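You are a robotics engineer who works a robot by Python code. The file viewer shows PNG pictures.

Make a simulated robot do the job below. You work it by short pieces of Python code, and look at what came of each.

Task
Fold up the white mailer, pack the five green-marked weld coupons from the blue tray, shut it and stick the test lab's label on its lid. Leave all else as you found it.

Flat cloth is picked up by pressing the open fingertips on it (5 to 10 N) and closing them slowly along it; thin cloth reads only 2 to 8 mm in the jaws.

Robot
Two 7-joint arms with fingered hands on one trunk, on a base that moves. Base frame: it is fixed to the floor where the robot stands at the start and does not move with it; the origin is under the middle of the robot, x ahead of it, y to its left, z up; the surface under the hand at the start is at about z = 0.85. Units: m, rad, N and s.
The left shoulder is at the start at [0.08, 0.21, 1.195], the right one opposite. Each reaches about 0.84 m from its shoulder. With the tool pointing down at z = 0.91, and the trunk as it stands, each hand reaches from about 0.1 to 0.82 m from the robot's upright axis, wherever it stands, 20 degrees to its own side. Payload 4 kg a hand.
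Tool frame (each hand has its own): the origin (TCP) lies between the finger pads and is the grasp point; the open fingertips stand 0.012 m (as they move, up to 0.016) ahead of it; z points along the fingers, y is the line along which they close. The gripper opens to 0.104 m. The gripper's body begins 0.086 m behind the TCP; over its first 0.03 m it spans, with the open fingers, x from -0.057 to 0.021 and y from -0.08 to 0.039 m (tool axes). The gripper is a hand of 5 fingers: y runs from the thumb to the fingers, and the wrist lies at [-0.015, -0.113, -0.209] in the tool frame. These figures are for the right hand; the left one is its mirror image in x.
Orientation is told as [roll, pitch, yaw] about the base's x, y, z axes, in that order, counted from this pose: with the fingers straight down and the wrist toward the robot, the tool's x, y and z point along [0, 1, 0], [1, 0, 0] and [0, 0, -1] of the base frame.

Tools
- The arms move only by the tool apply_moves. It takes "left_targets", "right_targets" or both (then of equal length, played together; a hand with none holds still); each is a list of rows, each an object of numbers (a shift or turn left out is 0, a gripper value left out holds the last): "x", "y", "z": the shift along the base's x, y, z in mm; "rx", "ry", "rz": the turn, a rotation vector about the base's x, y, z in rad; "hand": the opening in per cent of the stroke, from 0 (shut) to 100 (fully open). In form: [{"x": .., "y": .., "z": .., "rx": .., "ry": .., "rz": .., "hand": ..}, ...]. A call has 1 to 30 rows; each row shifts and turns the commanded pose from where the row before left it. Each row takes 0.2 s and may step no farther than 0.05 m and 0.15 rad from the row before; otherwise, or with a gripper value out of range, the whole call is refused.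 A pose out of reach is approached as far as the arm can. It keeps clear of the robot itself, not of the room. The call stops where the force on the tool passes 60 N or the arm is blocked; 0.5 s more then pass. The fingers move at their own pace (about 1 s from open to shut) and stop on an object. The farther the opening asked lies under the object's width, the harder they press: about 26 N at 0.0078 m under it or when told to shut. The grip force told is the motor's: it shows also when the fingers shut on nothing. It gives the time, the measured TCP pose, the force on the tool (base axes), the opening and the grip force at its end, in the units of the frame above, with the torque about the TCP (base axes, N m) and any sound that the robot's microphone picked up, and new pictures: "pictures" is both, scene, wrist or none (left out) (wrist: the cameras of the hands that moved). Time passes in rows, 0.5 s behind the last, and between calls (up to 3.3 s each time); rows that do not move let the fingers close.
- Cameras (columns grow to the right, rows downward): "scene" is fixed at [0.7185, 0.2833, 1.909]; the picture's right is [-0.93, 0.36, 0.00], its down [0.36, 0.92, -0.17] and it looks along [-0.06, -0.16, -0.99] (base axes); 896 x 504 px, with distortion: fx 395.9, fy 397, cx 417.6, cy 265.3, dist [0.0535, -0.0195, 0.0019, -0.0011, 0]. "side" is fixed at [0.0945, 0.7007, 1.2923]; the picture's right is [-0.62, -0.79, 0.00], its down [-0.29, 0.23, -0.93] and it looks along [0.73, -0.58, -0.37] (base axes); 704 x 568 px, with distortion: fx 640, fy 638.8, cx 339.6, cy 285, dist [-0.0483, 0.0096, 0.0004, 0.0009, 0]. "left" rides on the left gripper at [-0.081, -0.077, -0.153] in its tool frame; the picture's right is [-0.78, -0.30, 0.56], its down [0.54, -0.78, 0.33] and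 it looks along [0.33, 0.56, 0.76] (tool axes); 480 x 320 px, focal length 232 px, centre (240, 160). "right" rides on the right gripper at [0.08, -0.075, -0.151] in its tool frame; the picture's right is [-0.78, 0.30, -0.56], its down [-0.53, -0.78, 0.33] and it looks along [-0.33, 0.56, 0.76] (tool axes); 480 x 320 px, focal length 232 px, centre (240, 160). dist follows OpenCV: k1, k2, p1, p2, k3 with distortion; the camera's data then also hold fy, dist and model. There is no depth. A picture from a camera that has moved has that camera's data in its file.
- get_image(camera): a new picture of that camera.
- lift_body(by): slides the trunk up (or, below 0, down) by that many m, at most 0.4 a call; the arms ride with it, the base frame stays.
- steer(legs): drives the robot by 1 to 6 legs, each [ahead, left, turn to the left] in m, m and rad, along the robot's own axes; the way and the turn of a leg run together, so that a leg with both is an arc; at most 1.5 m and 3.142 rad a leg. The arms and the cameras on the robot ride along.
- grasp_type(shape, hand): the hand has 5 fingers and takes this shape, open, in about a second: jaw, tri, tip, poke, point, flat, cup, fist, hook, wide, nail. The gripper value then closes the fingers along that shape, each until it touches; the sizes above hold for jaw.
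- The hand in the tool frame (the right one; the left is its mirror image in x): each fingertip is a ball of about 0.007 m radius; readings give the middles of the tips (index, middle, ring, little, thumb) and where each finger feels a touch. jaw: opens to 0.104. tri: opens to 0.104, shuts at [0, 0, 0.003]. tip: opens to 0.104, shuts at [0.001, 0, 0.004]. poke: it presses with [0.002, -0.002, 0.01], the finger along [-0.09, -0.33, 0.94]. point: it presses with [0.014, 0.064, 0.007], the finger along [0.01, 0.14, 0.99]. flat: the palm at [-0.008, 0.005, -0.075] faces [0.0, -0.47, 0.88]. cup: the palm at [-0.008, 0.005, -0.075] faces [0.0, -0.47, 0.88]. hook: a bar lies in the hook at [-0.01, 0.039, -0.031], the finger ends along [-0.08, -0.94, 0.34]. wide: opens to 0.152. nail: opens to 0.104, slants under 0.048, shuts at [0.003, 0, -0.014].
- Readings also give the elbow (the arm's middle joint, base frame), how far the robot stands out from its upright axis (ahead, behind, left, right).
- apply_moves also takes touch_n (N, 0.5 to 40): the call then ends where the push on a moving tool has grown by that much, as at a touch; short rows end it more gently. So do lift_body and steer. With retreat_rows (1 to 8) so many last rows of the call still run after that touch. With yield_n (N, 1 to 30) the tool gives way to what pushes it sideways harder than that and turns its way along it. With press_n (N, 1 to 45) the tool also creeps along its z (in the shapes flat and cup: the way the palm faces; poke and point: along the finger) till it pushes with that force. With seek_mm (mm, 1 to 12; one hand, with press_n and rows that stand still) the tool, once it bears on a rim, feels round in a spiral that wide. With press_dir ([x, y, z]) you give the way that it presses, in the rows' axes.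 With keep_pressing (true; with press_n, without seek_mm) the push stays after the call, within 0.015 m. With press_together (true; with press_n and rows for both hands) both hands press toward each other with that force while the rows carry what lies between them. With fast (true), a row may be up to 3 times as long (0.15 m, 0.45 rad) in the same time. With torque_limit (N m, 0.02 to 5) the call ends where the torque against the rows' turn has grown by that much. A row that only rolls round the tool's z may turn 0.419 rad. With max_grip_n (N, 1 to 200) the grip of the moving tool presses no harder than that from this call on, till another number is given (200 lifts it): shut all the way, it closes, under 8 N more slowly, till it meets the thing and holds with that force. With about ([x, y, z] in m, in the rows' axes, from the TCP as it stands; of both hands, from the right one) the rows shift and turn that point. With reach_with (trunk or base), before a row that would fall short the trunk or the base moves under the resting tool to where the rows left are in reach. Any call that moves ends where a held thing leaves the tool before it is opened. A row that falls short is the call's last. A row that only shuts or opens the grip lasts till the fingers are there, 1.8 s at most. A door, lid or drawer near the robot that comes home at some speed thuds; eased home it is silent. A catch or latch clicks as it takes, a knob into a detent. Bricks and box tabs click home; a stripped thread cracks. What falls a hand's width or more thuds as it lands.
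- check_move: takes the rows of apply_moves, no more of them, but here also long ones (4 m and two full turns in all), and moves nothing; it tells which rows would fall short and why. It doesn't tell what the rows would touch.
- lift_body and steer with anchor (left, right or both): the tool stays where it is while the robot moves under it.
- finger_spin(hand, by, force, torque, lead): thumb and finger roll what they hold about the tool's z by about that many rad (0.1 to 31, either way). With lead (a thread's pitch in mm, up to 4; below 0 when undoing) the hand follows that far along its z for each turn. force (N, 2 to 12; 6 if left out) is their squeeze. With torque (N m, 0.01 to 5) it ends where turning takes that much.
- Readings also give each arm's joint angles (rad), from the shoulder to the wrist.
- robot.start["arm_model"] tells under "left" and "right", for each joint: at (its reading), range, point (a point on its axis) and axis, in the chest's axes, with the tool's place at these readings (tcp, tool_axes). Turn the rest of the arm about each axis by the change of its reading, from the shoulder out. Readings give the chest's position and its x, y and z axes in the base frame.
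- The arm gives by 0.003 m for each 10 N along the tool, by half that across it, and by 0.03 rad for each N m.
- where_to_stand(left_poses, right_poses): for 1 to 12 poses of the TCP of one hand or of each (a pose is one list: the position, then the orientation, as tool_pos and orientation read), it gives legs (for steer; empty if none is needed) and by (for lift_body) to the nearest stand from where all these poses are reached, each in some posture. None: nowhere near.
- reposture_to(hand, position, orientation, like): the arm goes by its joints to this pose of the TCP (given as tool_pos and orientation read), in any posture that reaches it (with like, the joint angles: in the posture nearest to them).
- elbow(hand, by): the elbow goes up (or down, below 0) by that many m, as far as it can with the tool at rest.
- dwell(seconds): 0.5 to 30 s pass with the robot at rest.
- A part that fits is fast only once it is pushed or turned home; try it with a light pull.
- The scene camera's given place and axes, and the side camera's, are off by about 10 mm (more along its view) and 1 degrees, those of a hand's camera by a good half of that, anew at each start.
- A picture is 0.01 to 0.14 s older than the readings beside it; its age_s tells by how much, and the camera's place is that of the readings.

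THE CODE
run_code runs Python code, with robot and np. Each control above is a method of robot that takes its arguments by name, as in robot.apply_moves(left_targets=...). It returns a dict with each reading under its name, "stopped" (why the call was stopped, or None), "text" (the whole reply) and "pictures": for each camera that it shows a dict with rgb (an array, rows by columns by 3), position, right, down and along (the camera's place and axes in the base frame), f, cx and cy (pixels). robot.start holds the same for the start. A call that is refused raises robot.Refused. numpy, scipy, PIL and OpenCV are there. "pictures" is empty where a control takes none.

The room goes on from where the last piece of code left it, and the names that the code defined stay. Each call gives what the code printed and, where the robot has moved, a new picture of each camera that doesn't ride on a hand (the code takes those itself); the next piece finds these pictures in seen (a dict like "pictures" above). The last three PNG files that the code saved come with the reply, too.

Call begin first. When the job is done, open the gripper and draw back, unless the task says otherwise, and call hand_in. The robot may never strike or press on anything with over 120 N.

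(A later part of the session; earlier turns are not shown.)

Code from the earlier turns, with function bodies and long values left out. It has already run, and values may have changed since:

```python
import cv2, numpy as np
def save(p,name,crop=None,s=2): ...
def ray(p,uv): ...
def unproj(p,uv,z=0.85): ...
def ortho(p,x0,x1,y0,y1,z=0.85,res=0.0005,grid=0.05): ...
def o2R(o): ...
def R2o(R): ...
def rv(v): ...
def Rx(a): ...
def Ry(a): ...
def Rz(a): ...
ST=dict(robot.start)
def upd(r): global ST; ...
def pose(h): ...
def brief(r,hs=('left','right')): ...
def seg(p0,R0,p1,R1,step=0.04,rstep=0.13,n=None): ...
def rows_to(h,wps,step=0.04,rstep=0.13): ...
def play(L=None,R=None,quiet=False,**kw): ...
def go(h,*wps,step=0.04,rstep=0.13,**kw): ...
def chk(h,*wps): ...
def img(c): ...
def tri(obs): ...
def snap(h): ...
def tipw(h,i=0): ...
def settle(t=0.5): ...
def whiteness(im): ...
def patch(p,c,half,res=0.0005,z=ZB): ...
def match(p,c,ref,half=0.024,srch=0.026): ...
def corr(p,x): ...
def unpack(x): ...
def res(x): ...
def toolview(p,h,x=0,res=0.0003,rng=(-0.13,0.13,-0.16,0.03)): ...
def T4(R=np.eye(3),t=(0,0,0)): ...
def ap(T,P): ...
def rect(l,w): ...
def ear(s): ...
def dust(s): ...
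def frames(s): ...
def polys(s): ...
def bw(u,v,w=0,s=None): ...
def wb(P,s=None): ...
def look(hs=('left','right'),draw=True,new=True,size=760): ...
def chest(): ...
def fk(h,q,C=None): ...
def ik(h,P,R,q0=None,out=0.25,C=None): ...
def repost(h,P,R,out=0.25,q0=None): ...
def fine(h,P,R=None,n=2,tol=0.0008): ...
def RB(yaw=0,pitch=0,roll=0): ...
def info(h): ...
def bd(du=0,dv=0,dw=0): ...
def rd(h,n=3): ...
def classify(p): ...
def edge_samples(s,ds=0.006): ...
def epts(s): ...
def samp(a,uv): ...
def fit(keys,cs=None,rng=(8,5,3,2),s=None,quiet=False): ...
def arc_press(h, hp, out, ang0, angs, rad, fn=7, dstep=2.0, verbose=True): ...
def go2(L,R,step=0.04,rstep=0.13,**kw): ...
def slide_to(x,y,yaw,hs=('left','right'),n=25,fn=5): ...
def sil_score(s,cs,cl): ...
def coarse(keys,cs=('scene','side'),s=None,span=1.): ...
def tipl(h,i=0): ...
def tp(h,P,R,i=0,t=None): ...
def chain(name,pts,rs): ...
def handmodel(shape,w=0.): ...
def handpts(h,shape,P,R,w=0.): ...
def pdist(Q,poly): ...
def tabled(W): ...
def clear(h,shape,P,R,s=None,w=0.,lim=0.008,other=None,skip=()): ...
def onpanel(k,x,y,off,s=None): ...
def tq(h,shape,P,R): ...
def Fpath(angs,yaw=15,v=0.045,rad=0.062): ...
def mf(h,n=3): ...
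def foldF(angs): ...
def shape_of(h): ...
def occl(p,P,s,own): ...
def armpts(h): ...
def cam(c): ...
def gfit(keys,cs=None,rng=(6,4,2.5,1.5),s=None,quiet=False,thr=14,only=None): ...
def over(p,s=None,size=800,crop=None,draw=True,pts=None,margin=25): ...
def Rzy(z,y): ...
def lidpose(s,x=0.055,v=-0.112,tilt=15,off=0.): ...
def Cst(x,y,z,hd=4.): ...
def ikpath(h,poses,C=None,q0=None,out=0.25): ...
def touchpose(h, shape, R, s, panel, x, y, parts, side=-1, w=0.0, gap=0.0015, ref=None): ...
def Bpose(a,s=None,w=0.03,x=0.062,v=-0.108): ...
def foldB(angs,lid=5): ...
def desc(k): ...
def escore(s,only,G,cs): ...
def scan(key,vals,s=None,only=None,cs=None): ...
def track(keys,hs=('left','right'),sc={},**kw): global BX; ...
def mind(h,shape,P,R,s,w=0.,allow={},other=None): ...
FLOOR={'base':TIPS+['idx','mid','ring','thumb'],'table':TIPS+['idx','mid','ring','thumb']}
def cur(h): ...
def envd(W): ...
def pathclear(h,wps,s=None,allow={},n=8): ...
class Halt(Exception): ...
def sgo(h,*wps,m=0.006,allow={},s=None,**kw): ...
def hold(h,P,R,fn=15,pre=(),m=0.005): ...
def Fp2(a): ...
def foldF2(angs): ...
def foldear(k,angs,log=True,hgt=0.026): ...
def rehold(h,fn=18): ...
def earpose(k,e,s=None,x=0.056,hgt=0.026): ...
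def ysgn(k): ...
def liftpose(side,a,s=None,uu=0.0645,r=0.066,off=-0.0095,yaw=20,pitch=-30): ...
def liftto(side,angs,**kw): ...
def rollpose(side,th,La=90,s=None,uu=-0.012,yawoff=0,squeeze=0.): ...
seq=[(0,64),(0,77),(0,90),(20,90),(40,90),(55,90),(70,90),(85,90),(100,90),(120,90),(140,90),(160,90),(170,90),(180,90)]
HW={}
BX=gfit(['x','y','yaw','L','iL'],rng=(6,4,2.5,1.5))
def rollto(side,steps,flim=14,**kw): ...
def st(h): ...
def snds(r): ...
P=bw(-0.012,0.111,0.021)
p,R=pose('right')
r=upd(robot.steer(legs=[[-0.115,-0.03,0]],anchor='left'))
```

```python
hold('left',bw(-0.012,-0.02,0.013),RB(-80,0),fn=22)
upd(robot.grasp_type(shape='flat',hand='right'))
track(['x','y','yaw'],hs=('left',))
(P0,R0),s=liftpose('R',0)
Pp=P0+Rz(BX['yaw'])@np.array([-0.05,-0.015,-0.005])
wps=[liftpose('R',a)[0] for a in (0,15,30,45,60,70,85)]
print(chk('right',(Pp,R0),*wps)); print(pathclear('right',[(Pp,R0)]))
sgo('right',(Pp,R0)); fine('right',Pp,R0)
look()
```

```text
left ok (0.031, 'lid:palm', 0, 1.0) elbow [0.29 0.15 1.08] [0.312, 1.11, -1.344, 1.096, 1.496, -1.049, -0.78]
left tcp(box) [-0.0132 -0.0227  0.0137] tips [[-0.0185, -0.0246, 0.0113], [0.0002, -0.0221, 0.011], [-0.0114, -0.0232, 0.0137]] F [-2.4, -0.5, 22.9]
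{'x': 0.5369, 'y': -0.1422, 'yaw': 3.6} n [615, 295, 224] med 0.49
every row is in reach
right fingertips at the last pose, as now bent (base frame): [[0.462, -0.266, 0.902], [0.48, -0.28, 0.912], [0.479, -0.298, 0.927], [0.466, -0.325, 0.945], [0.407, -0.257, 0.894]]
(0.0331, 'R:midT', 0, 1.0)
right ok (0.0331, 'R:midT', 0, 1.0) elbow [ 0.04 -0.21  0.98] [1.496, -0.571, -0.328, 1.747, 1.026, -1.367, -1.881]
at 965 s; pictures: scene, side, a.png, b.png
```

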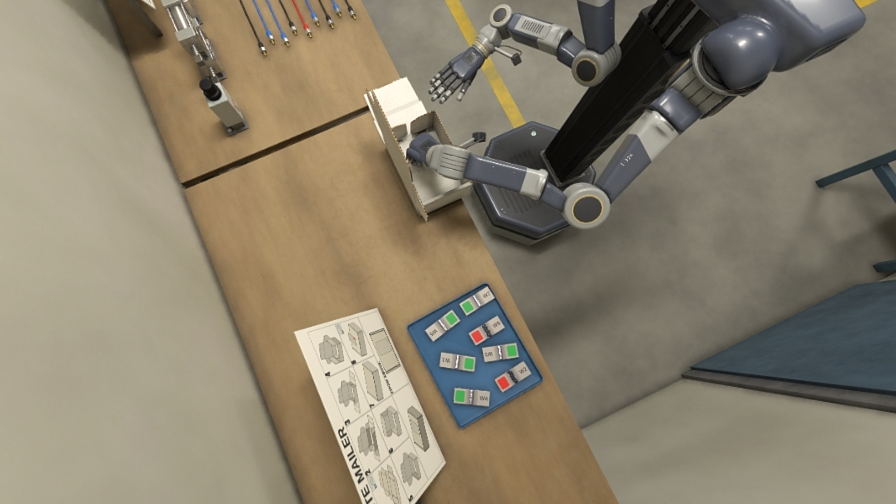

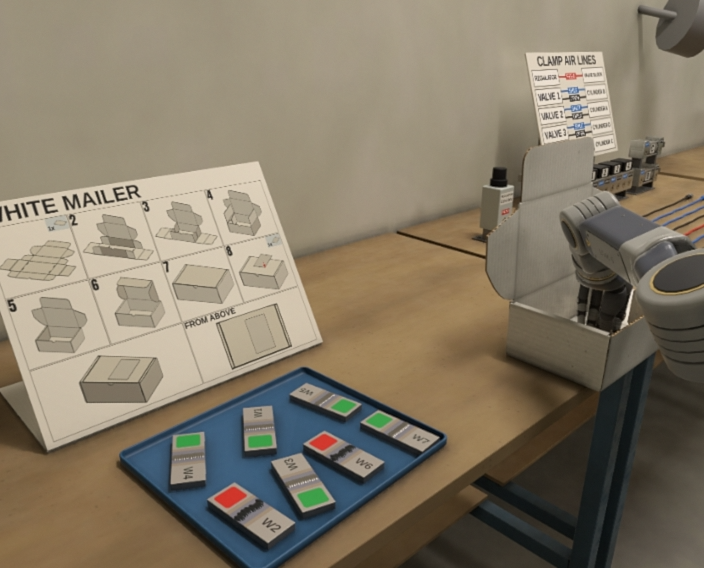

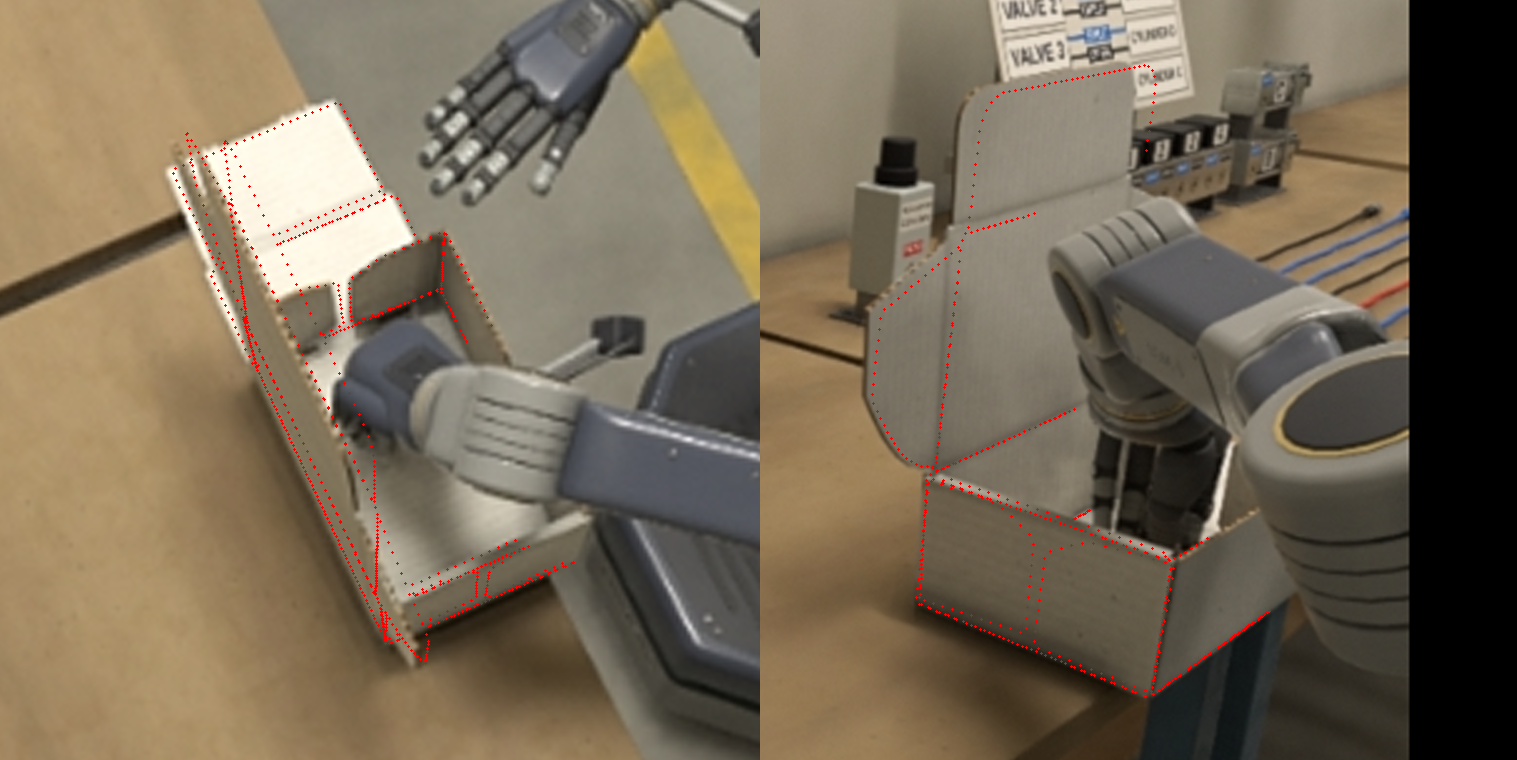

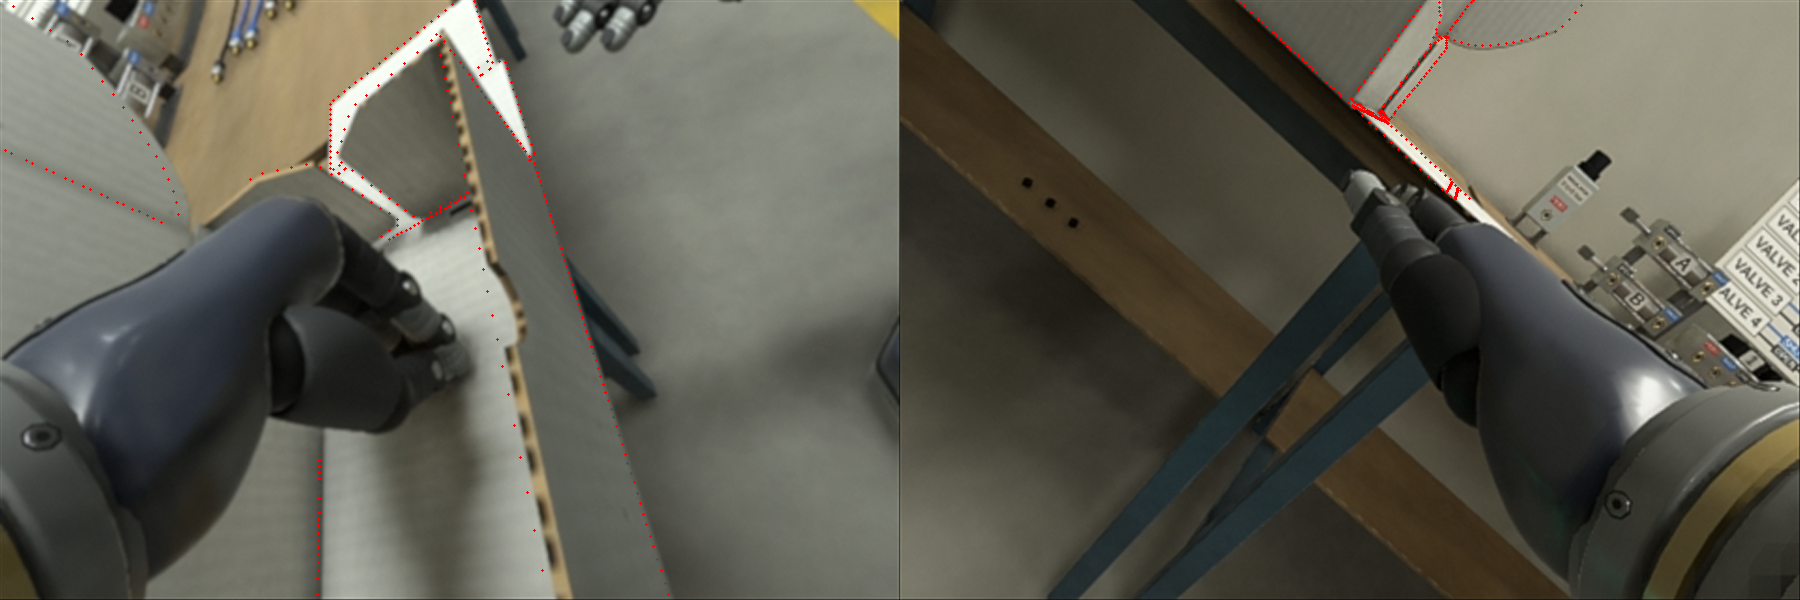

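```python
BX.update(B=85.5,lid=2,F=90); BX=gfit(['x','y','yaw','F','B'],rng=(6,4,2.5,1.5))
(P0,R0),s=liftpose('R',0)
sgo('right',(P0+[-0.002,0,-0.007],R0),m=0.001,step=0.01)
fine('right',P0+[-0.001,0,-0.007],R0); print(mf('right'),np.round(wb(tipw('right',1)),4))
liftto('R',[0,8,16,30,45])
look()
```

```text
{'x': 0.5371, 'y': -0.1419, 'yaw': 3.8, 'F': 90.2, 'B': 85.5} n [653, 366, 216, 280] med 0.43
right ok (0.0044, 'R:midT', 0, 1.0) elbow [ 0.04 -0.22  0.97] [1.522, -0.536, -0.538, 1.691, 0.974, -1.201, -1.792]
(array([ 0.02334136, -0.10176041, -0.01      ]), None) [-0.0653 -0.1818 -0.015 ]
0 [ 0.1 -0.1 -0.2] None [-0.063  -0.1813 -0.0088]
8 [-0.2 -0.2 -0.7] [None, None, [-0.0328, 0.0982, -0.0319], None, None] [-0.0654 -0.1824 -0.0018]
16 [-0.1  0.1 -1.3] [None, None, [-0.0306, 0.1002, -0.0323], None, None] [-0.0655 -0.1831  0.0041]
30 [-0.6 -0.9 -2. ] [[0.0079, 0.103, -0.0227], None, None, None, None] [-0.0647 -0.1795  0.0206]
45 [-0.6 -1.  -1. ] [None, [-0.0093, 0.1016, -0.0319], None, None, None] [-0.0645 -0.168   0.0395]
at 980 s; pictures: scene, side, a.png, b.png
```

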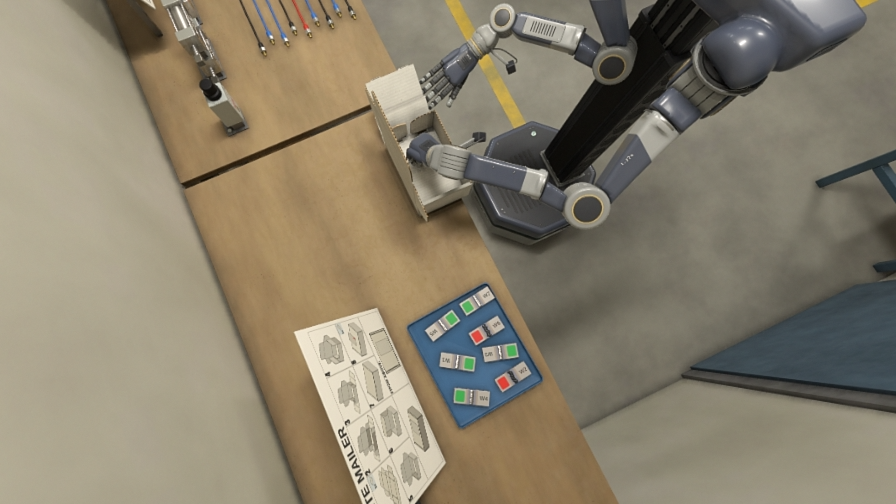

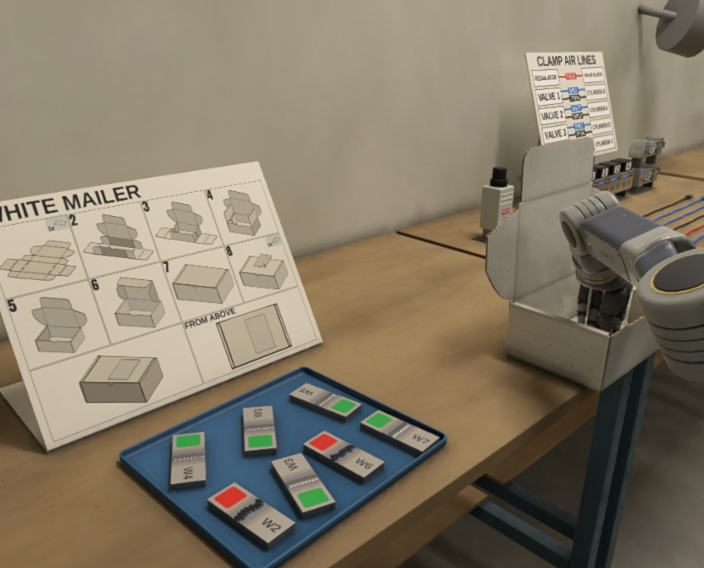

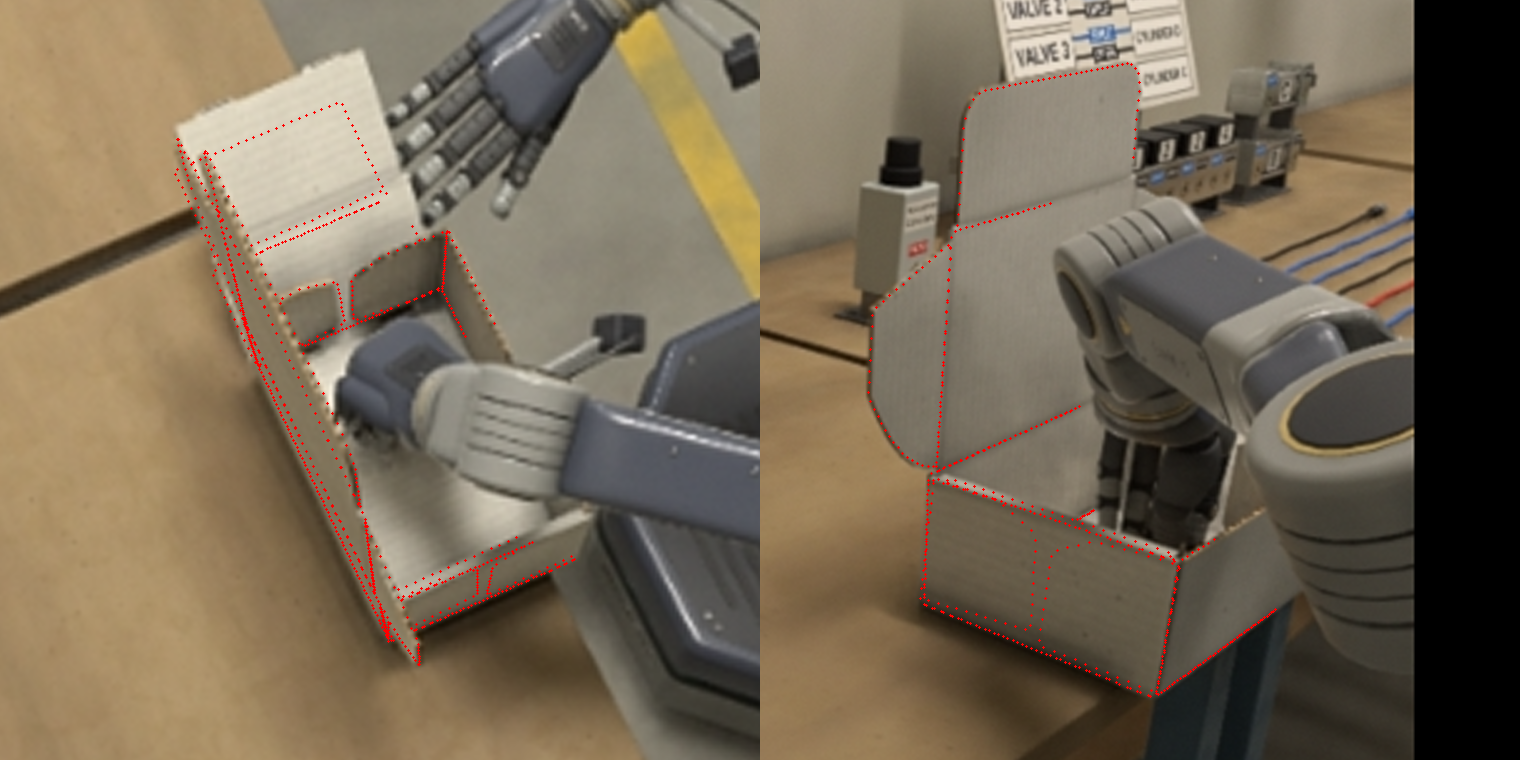

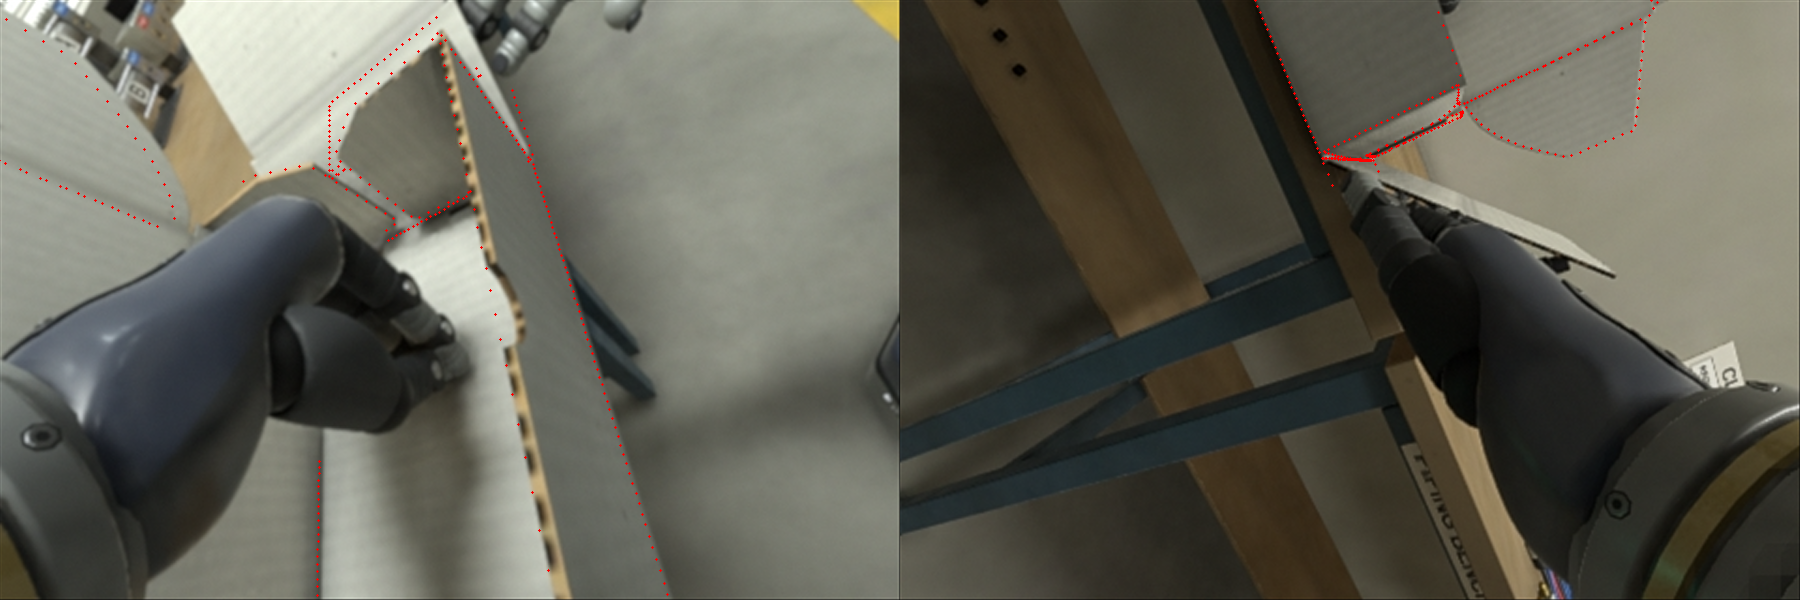

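```python
liftto('R',[55,65,75,82,87],uu=0.0665)
settle(1.0)
liftto('R',[70,55,42],uu=0.068)
p,R=pose('right'); go('right',(p+Rz(BX['yaw'])@np.array([-0.05,-0.03,0]),None),quiet=True)
track(['x','y','yaw','R','F','B'],sc={'R':(45,75)},R=62)
```

```text
55 [-0.6 -1.5 -1.2] [None, [-0.0073, 0.1117, -0.0294], None, None, None] [-0.0677 -0.1604  0.0557]
65 [ 0.2 -1.3 -0.6] [None, [-0.0058, 0.1105, -0.026], None, None, None] [-0.067  -0.1528  0.0551]
75 [-0.  -1.3 -0.5] [None, [-0.0061, 0.108, -0.0269], None, None, None] [-0.066  -0.1416  0.0647]
82 [ 0.1 -1.1  0. ] [None, [-0.006, 0.1089, -0.0244], None, None, None] [-0.0657 -0.134   0.0634]
87 [ 0.  -1.6 -0.2] [None, [-0.0069, 0.1122, -0.0285], None, None, None] [-0.0676 -0.1265  0.0718]
70 [ 0.1 -0.2 -0.5] [None, [-0.0058, 0.1097, -0.0262], None, None, None] [-0.0673 -0.1458  0.0617]
55 [ 0.1 -0.1  0.2] None [-0.0678 -0.1591  0.0511]
42 [ 0.2  0.2 -0. ] None [-0.0703 -0.1728  0.0398]
{'x': 0.5374, 'y': -0.1416, 'yaw': 3.8, 'R': 60.7, 'F': 90.1, 'B': 85.6} n [628, 366, 169, 247] med 0.43
at 999 s; pictures: scene, side, a.png, b.png
```

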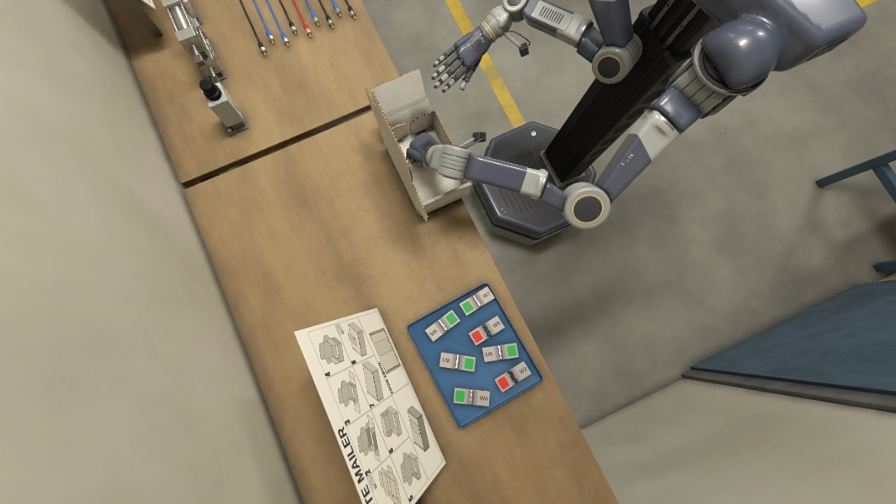

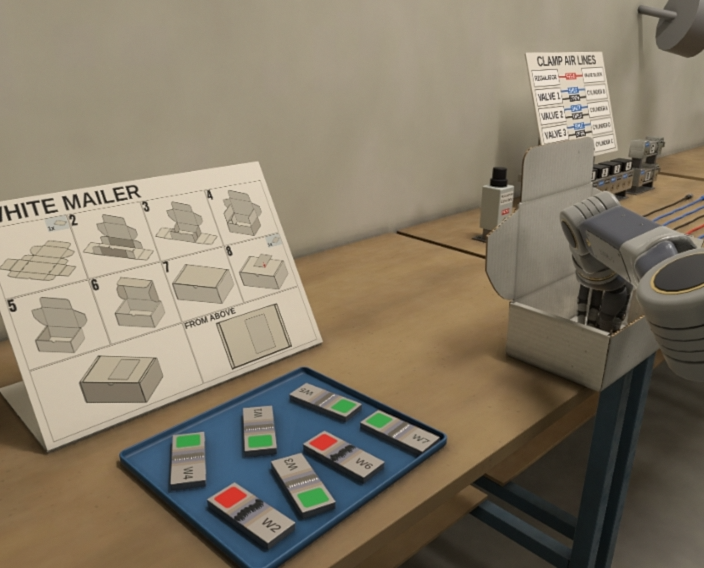

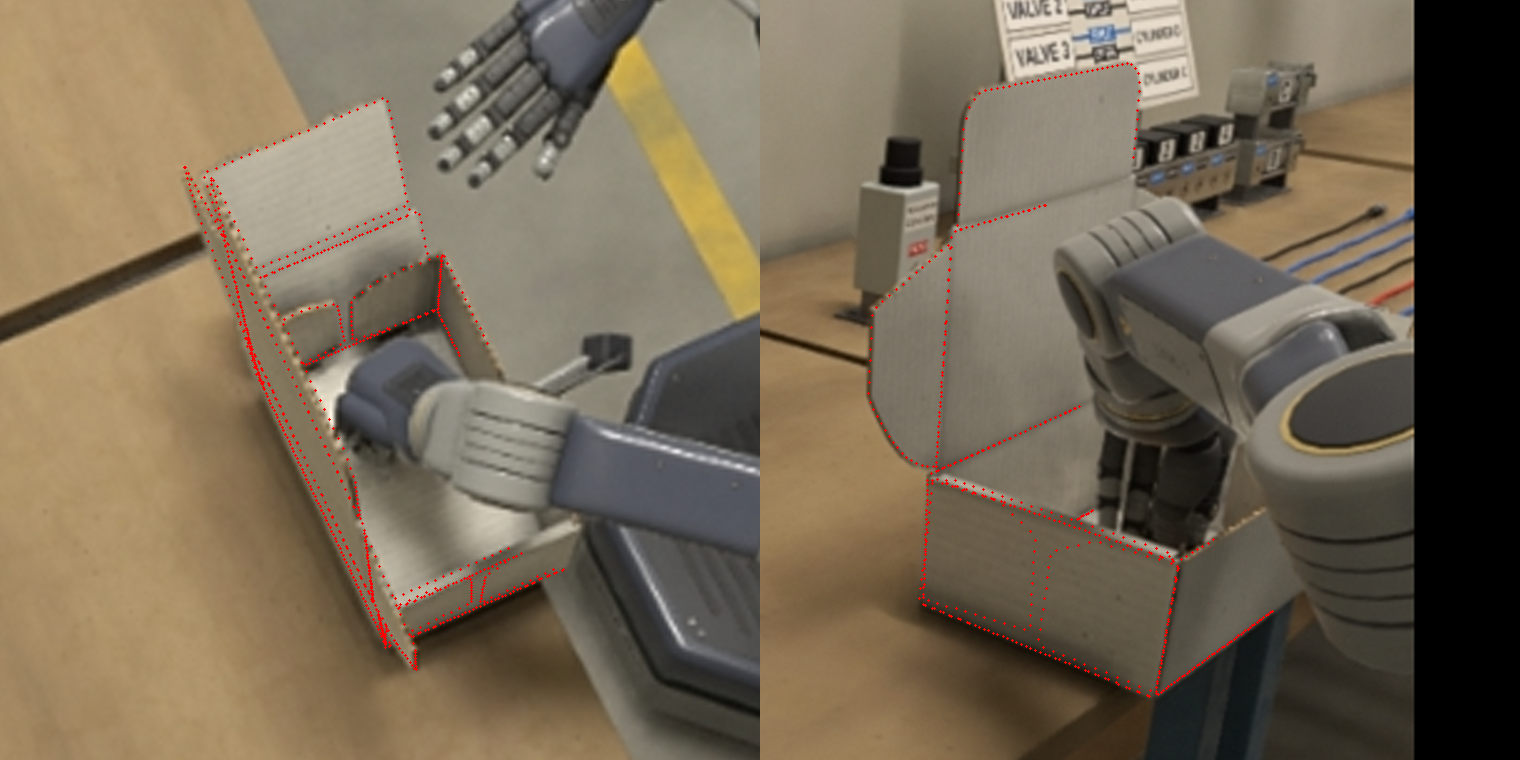

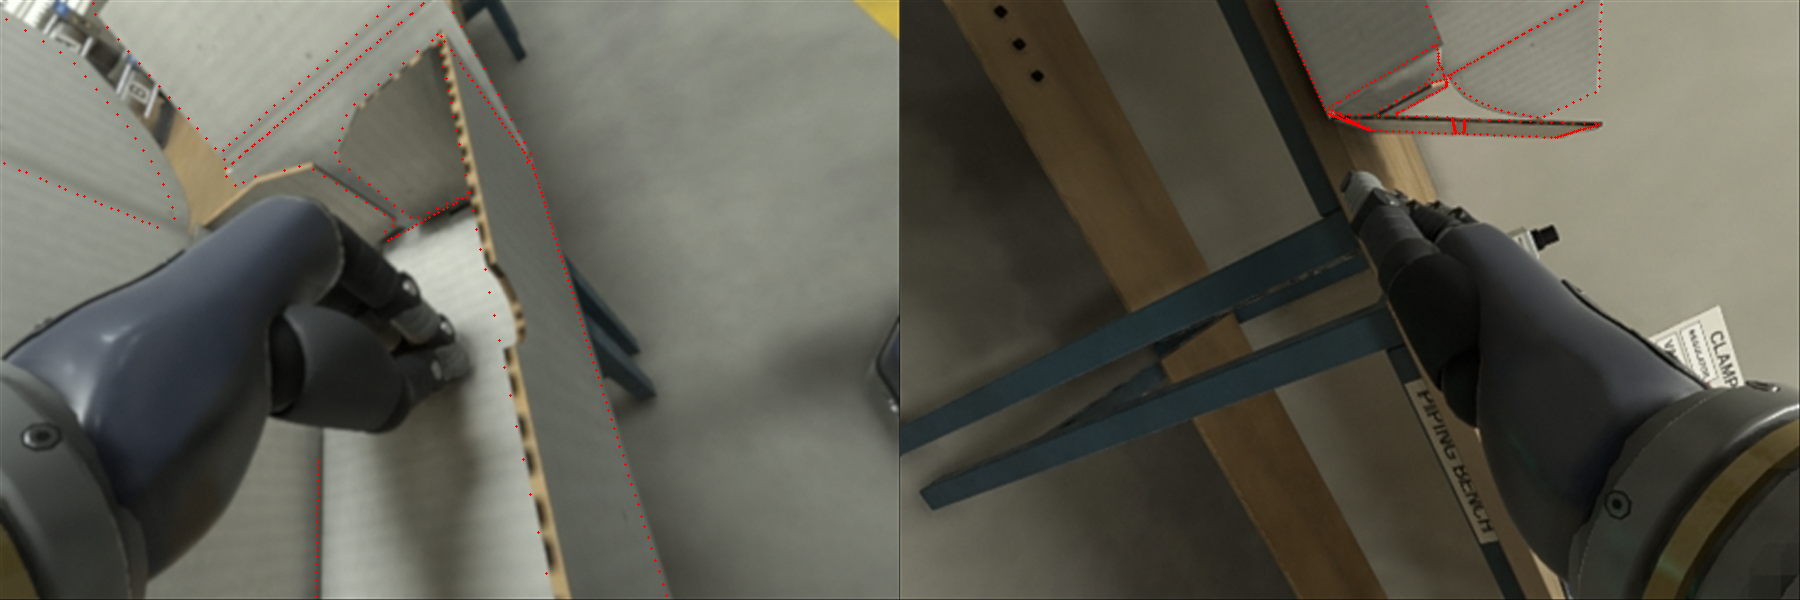

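```python
p,R=pose('right')
sgo('right',(p+[-0.02,-0.08,0.05],None),(bw(-0.155,-0.35,0.18),RB(45,-20)))
upd(robot.grasp_type(shape='jaw',hand='right'))
repost('right',bw(-0.133,-0.371,0.2),RB(60,-30))
p,R=pose('left'); go('left',(p+[0,0,0.014],None),quiet=True)
sgo('left',(bw(-0.008,0.055,0.028),RB(-80,0)),allow=FLOOR)
r=upd(robot.steer(legs=[[0.115,-0.025,0]],anchor='left')); brief(r); print([l for l in r['text'].split('\n') if l.startswith(('robot x','chest'))])
print(r['left_joint angles'],r['left_elbow'],r['right_joint angles'],r['right_elbow'])
rehold('left',22)
P,R,w,s,pit=rollpose('R',0,61)
Pp=P+Rz(BX['yaw'])@np.array([0,-0.025,0.0])
print(chk('right',(Pp+[0,-0.02,0.04],R),(Pp,R),*[rollpose('R',th,La)[:2] for th,La in seq]))
sgo('right',(Pp+[0,-0.02,0.04],R),(Pp,R))
fine('right',Pp,R); info('right')
track(['x','y','yaw','R','F','B'])
```

```text
right ok (0.0714, 'R:midT', 0, 0.12) elbow [ 0.13 -0.54  0.97] [1.241, 0.634, -0.407, 1.78, 1.398, -1.895, -0.848]
ik [ 1.43  0.93 -0.84  1.41  1.91 -1.71 -1.14] 0.0 [ 0.107 -0.614  1.031]
t=1004.3 stop=None
 r p=[0.4297, -0.5203, 1.0502] o=[-0.1, -30.1, 63.9] F=[0.0, 0.8, 0.9] w=0.1012 g=0.1
  > left_still pressing with: 22
[1.548, 1.054, -1.082, 1.421, 2.091, -1.56, -1.203] [0.0828, -0.6414, 1.0639]
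left ok (0.0149, 'sL:thumb', 0, 1.0) elbow [0.26 0.19 1.08] [0.497, 1.077, -1.326, 1.154, 1.524, -1.138, -0.918]
t=1008.9 stop=None
 l p=[0.5256, -0.0908, 0.8762] o=[-0.1, 0.0, -76.3] F=[0.3, 0.3, -0.3] w=0.0 g=26.0
 r p=[0.5467, -0.5382, 1.0503] o=[-0.2, -30.1, 63.7] F=[-0.6, -0.1, -0.3] w=0.1012 g=0.0
['robot x, y, heading: [0.0963, -0.1995, 0.069]', 'chest position: [0.1014, -0.1976, 1.2207]', 'chest axes: [[0.9978, 0.0659, -0.0016], [-0.0659, 0.9978, 0.0008], [0.0017, -0.0007, 1.0]]']
[0.878, 0.944, -1.524, 1.676, 1.356, -1.159, -0.714] [0.2909, 0.2267, 1.0446] [1.553, 1.054, -1.082, 1.424, 2.093, -1.564, -1.203] [0.1981, -0.657, 1.0649]
left tcp(box) [-0.0087  0.0506  0.0137] tips [[-0.0157, 0.0515, 0.012], [0.0036, 0.0519, 0.0123], [-0.006, 0.0438, 0.0163]] F [-0.9, -1.1, 21.6]
every row is in reach
right fingertips at the last pose, as now bent (base frame): [[0.522, -0.195, 0.879], [0.539, -0.193, 0.878], [0.556, -0.192, 0.882], [0.571, -0.193, 0.901], [0.536, -0.313, 0.882]]
right ok (0.0243, 'iR:idxT', 1, 0.88) elbow [ 0.27 -0.6   1.01] [1.169, 0.845, -1.182, 1.089, 2.162, -1.77, -1.66]
right tcp(box) [-0.0126 -0.2671  0.0909] tips [[-0.0179, -0.2226, 0.129], [-0.0017, -0.2214, 0.13], [-0.0131, -0.3092, 0.0475]] F [-1.3, 0.5, -1.1]
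{'x': 0.5393, 'y': -0.1425, 'yaw': 3.7, 'R': 61.4, 'F': 88.1, 'B': 86.0} n [645, 207, 320, 268] med 0.5
at 1018 s; pictures: scene, side, a.png, b.png
```

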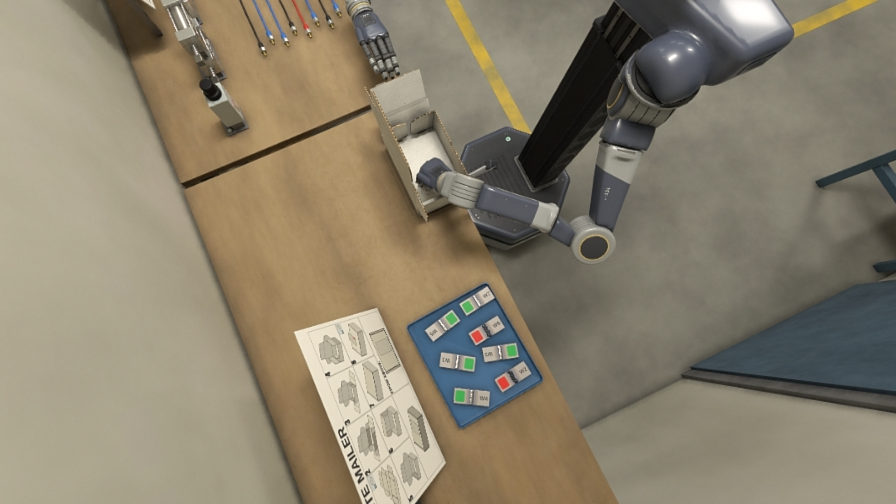

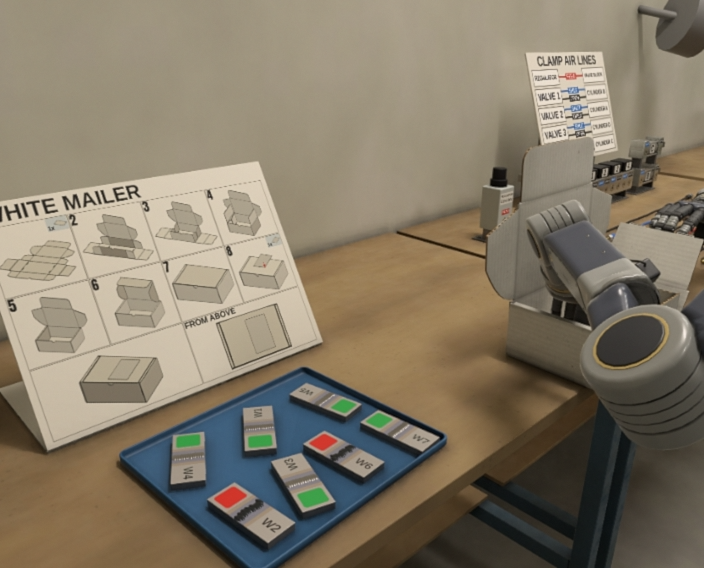

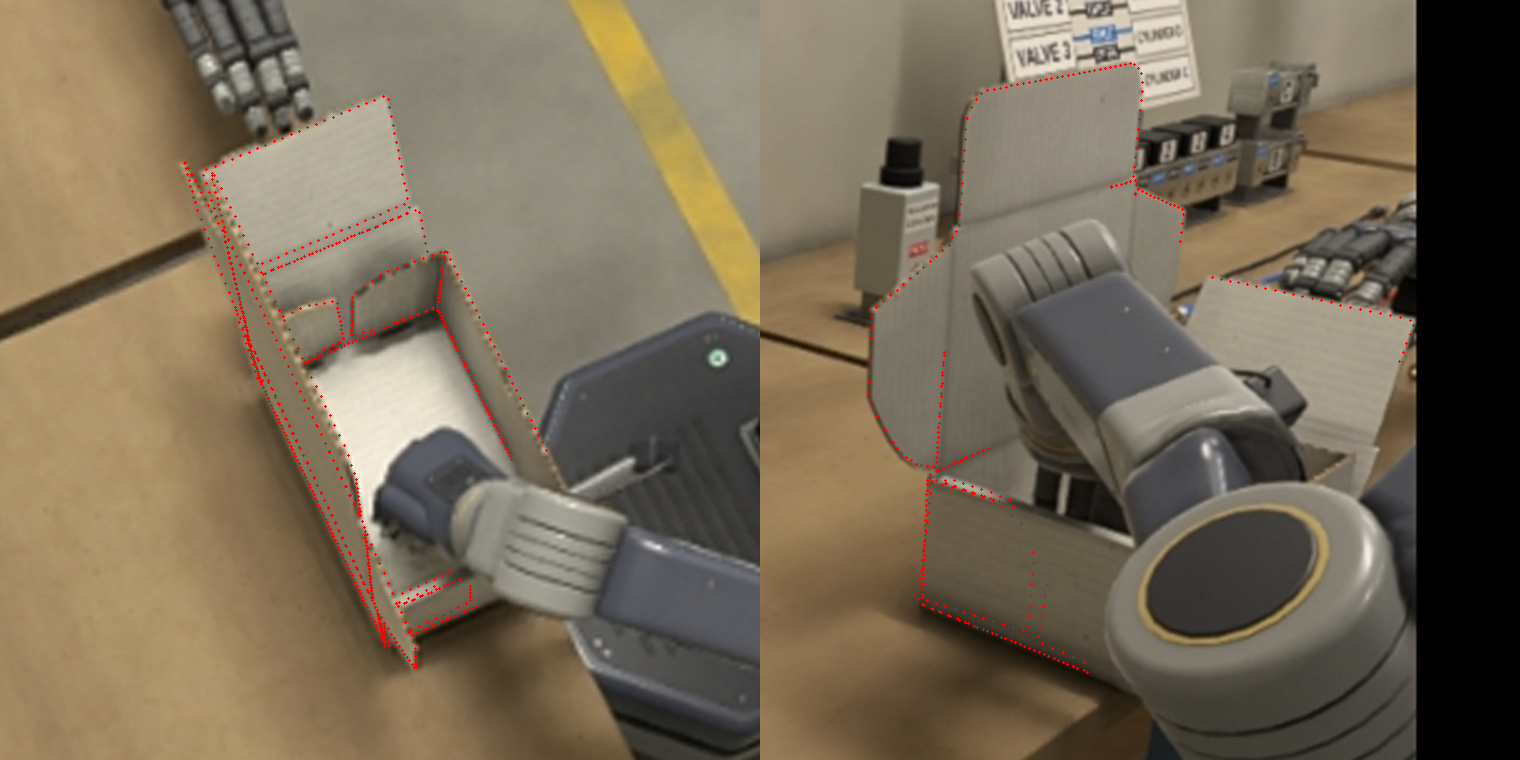

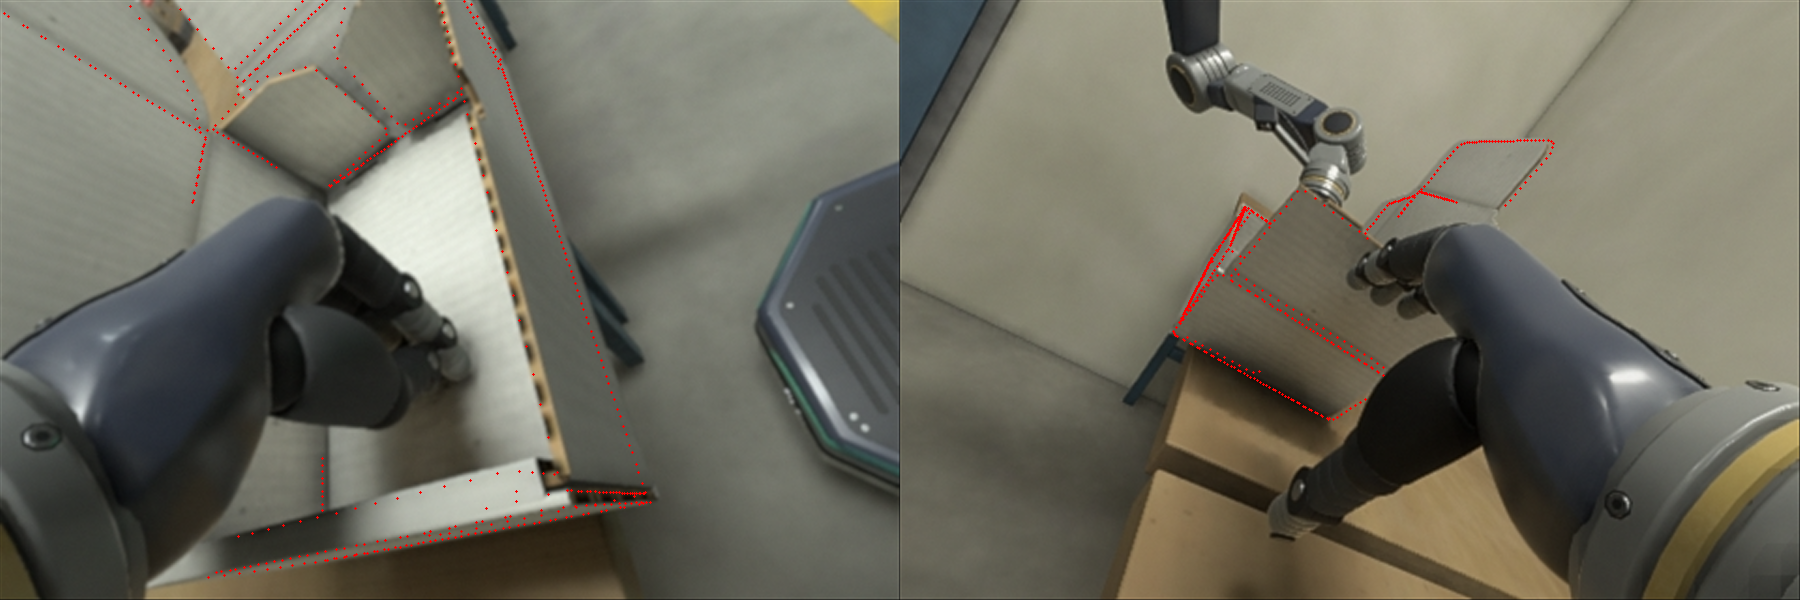

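```python
BX.update(x=0.538,y=-0.142,F=90)
def rollpose(side,th,La=90,s=None,uu=-0.012,tg=0.012):
    sg=1 if side=='L' else -1
    s=dict(s or BX,**{side:La,'s'+side:th/2,'i'+side:th/2})
    rf=np.interp(th,[0,110,180],[0.062,0.060,0.055]); wt=np.interp(th,[60,110,180],[0.045,0.04,0.027])
    f=wb(onpanel('i'+side,rf,0,-0.0085,s)); t=wb(onpanel(side,wt,0,-0.0085-tg,s))
    f=np.array([sg*f[1],f[2]]); t=np.array([sg*t[1],t[2]])
    d=f-t; D=np.linalg.norm(d); pit=np.degrees(np.arctan2(d[1],-d[0]))
    if th<75: pit=min(pit,44); w=0.104
    else: w=D-0.015
    w=float(np.clip(w,0,0.104))
    R=RB(-sg*90,-pit); ft=np.array([0,0.007+w/2,0.005])
    return bw(uu,sg*f[0],f[1])-R@ft,R,w,s,pit
HW['right']=0.104
upd(robot.apply_moves(right_targets=[{'hand':100.}],max_grip_n=200))
rollto('R',[(0,63),(0,77),(0,90),20,40,55,70,85,100,115,130,145])
BX.update(R=90,sR=80,iR=65); look()
```

```text
0 63 F [-0.1 -0.1  0.5] cmd 0.1040 w 0.1012 g 0.1 None idx [-0.1926  0.1336] mid [-0.1912  0.1346] th [-0.2789  0.0519] []
0 77 F [-0.2 -0.2 -0.1] cmd 0.1040 w 0.1010 g 0.1 None idx [-0.1604  0.149 ] mid [-0.1598  0.1484] th [-0.2468  0.0675] []
0 90 F [-0.1 -0.3 -0.1] cmd 0.1040 w 0.1011 g 0.1 -T--- idx [-0.1254  0.1518] mid [-0.1246  0.1513] th [-0.2115  0.0703] []
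20 90 F [-0.5 -1.2 -0.2] cmd 0.1040 w 0.1017 g 0.1 -T--- idx [-0.1024  0.1523] mid [-0.1016  0.1517] th [-0.1888  0.071 ] []
40 90 F [ 0.7 -1.1  1.3] cmd 0.1040 w 0.1013 g 0.1 -T--- idx [-0.0831  0.1433] mid [-0.0814  0.1443] th [-0.1695  0.062 ] []
55 90 F [ 0.1 -1.4  1.3] cmd 0.1040 w 0.1004 g 0.0 -T--- idx [-0.0674  0.1302] mid [-0.0664  0.131 ] th [-0.1533  0.0485] []
70 90 F [-1.  -0.9  1.3] cmd 0.1040 w 0.1014 g 0.0 -T--- idx [-0.0594  0.1208] mid [-0.0585  0.1214] th [-0.1477  0.0417] []
85 90 F [-0.1 -0.5  1.1] cmd 0.0881 w 0.0896 g 0.1 -T--- idx [-0.049   0.1045] mid [-0.0521  0.1028] th [-0.1377  0.0452] []
 (retry)
100 90 F [-0.2 -0.   1.4] cmd 0.0836 w 0.0891 g 0.0 TT--- idx [-0.0468  0.0883] mid [-0.0468  0.0881] th [-0.1397  0.0431] []
115 90 F [0.2 0.2 1.1] cmd 0.0743 w 0.0741 g 0.0 TT--- idx [-0.0507  0.069 ] mid [-0.051   0.0691] th [-0.1354  0.0415] []
130 90 F [0.1 2.6 1.8] cmd 0.0645 w 0.0646 g 0.0 TT--- idx [-0.061   0.0558] mid [-0.0607  0.0547] th [-0.1375  0.0384] []
145 90 F [-0.5  1.5  0.5] cmd 0.0531 w 0.0538 g 0.0 TT--- idx [-0.0677  0.0439] mid [-0.0676  0.0429] th [-0.1366  0.0362] []
at 1042 s; pictures: scene, side, a.png, b.png
```

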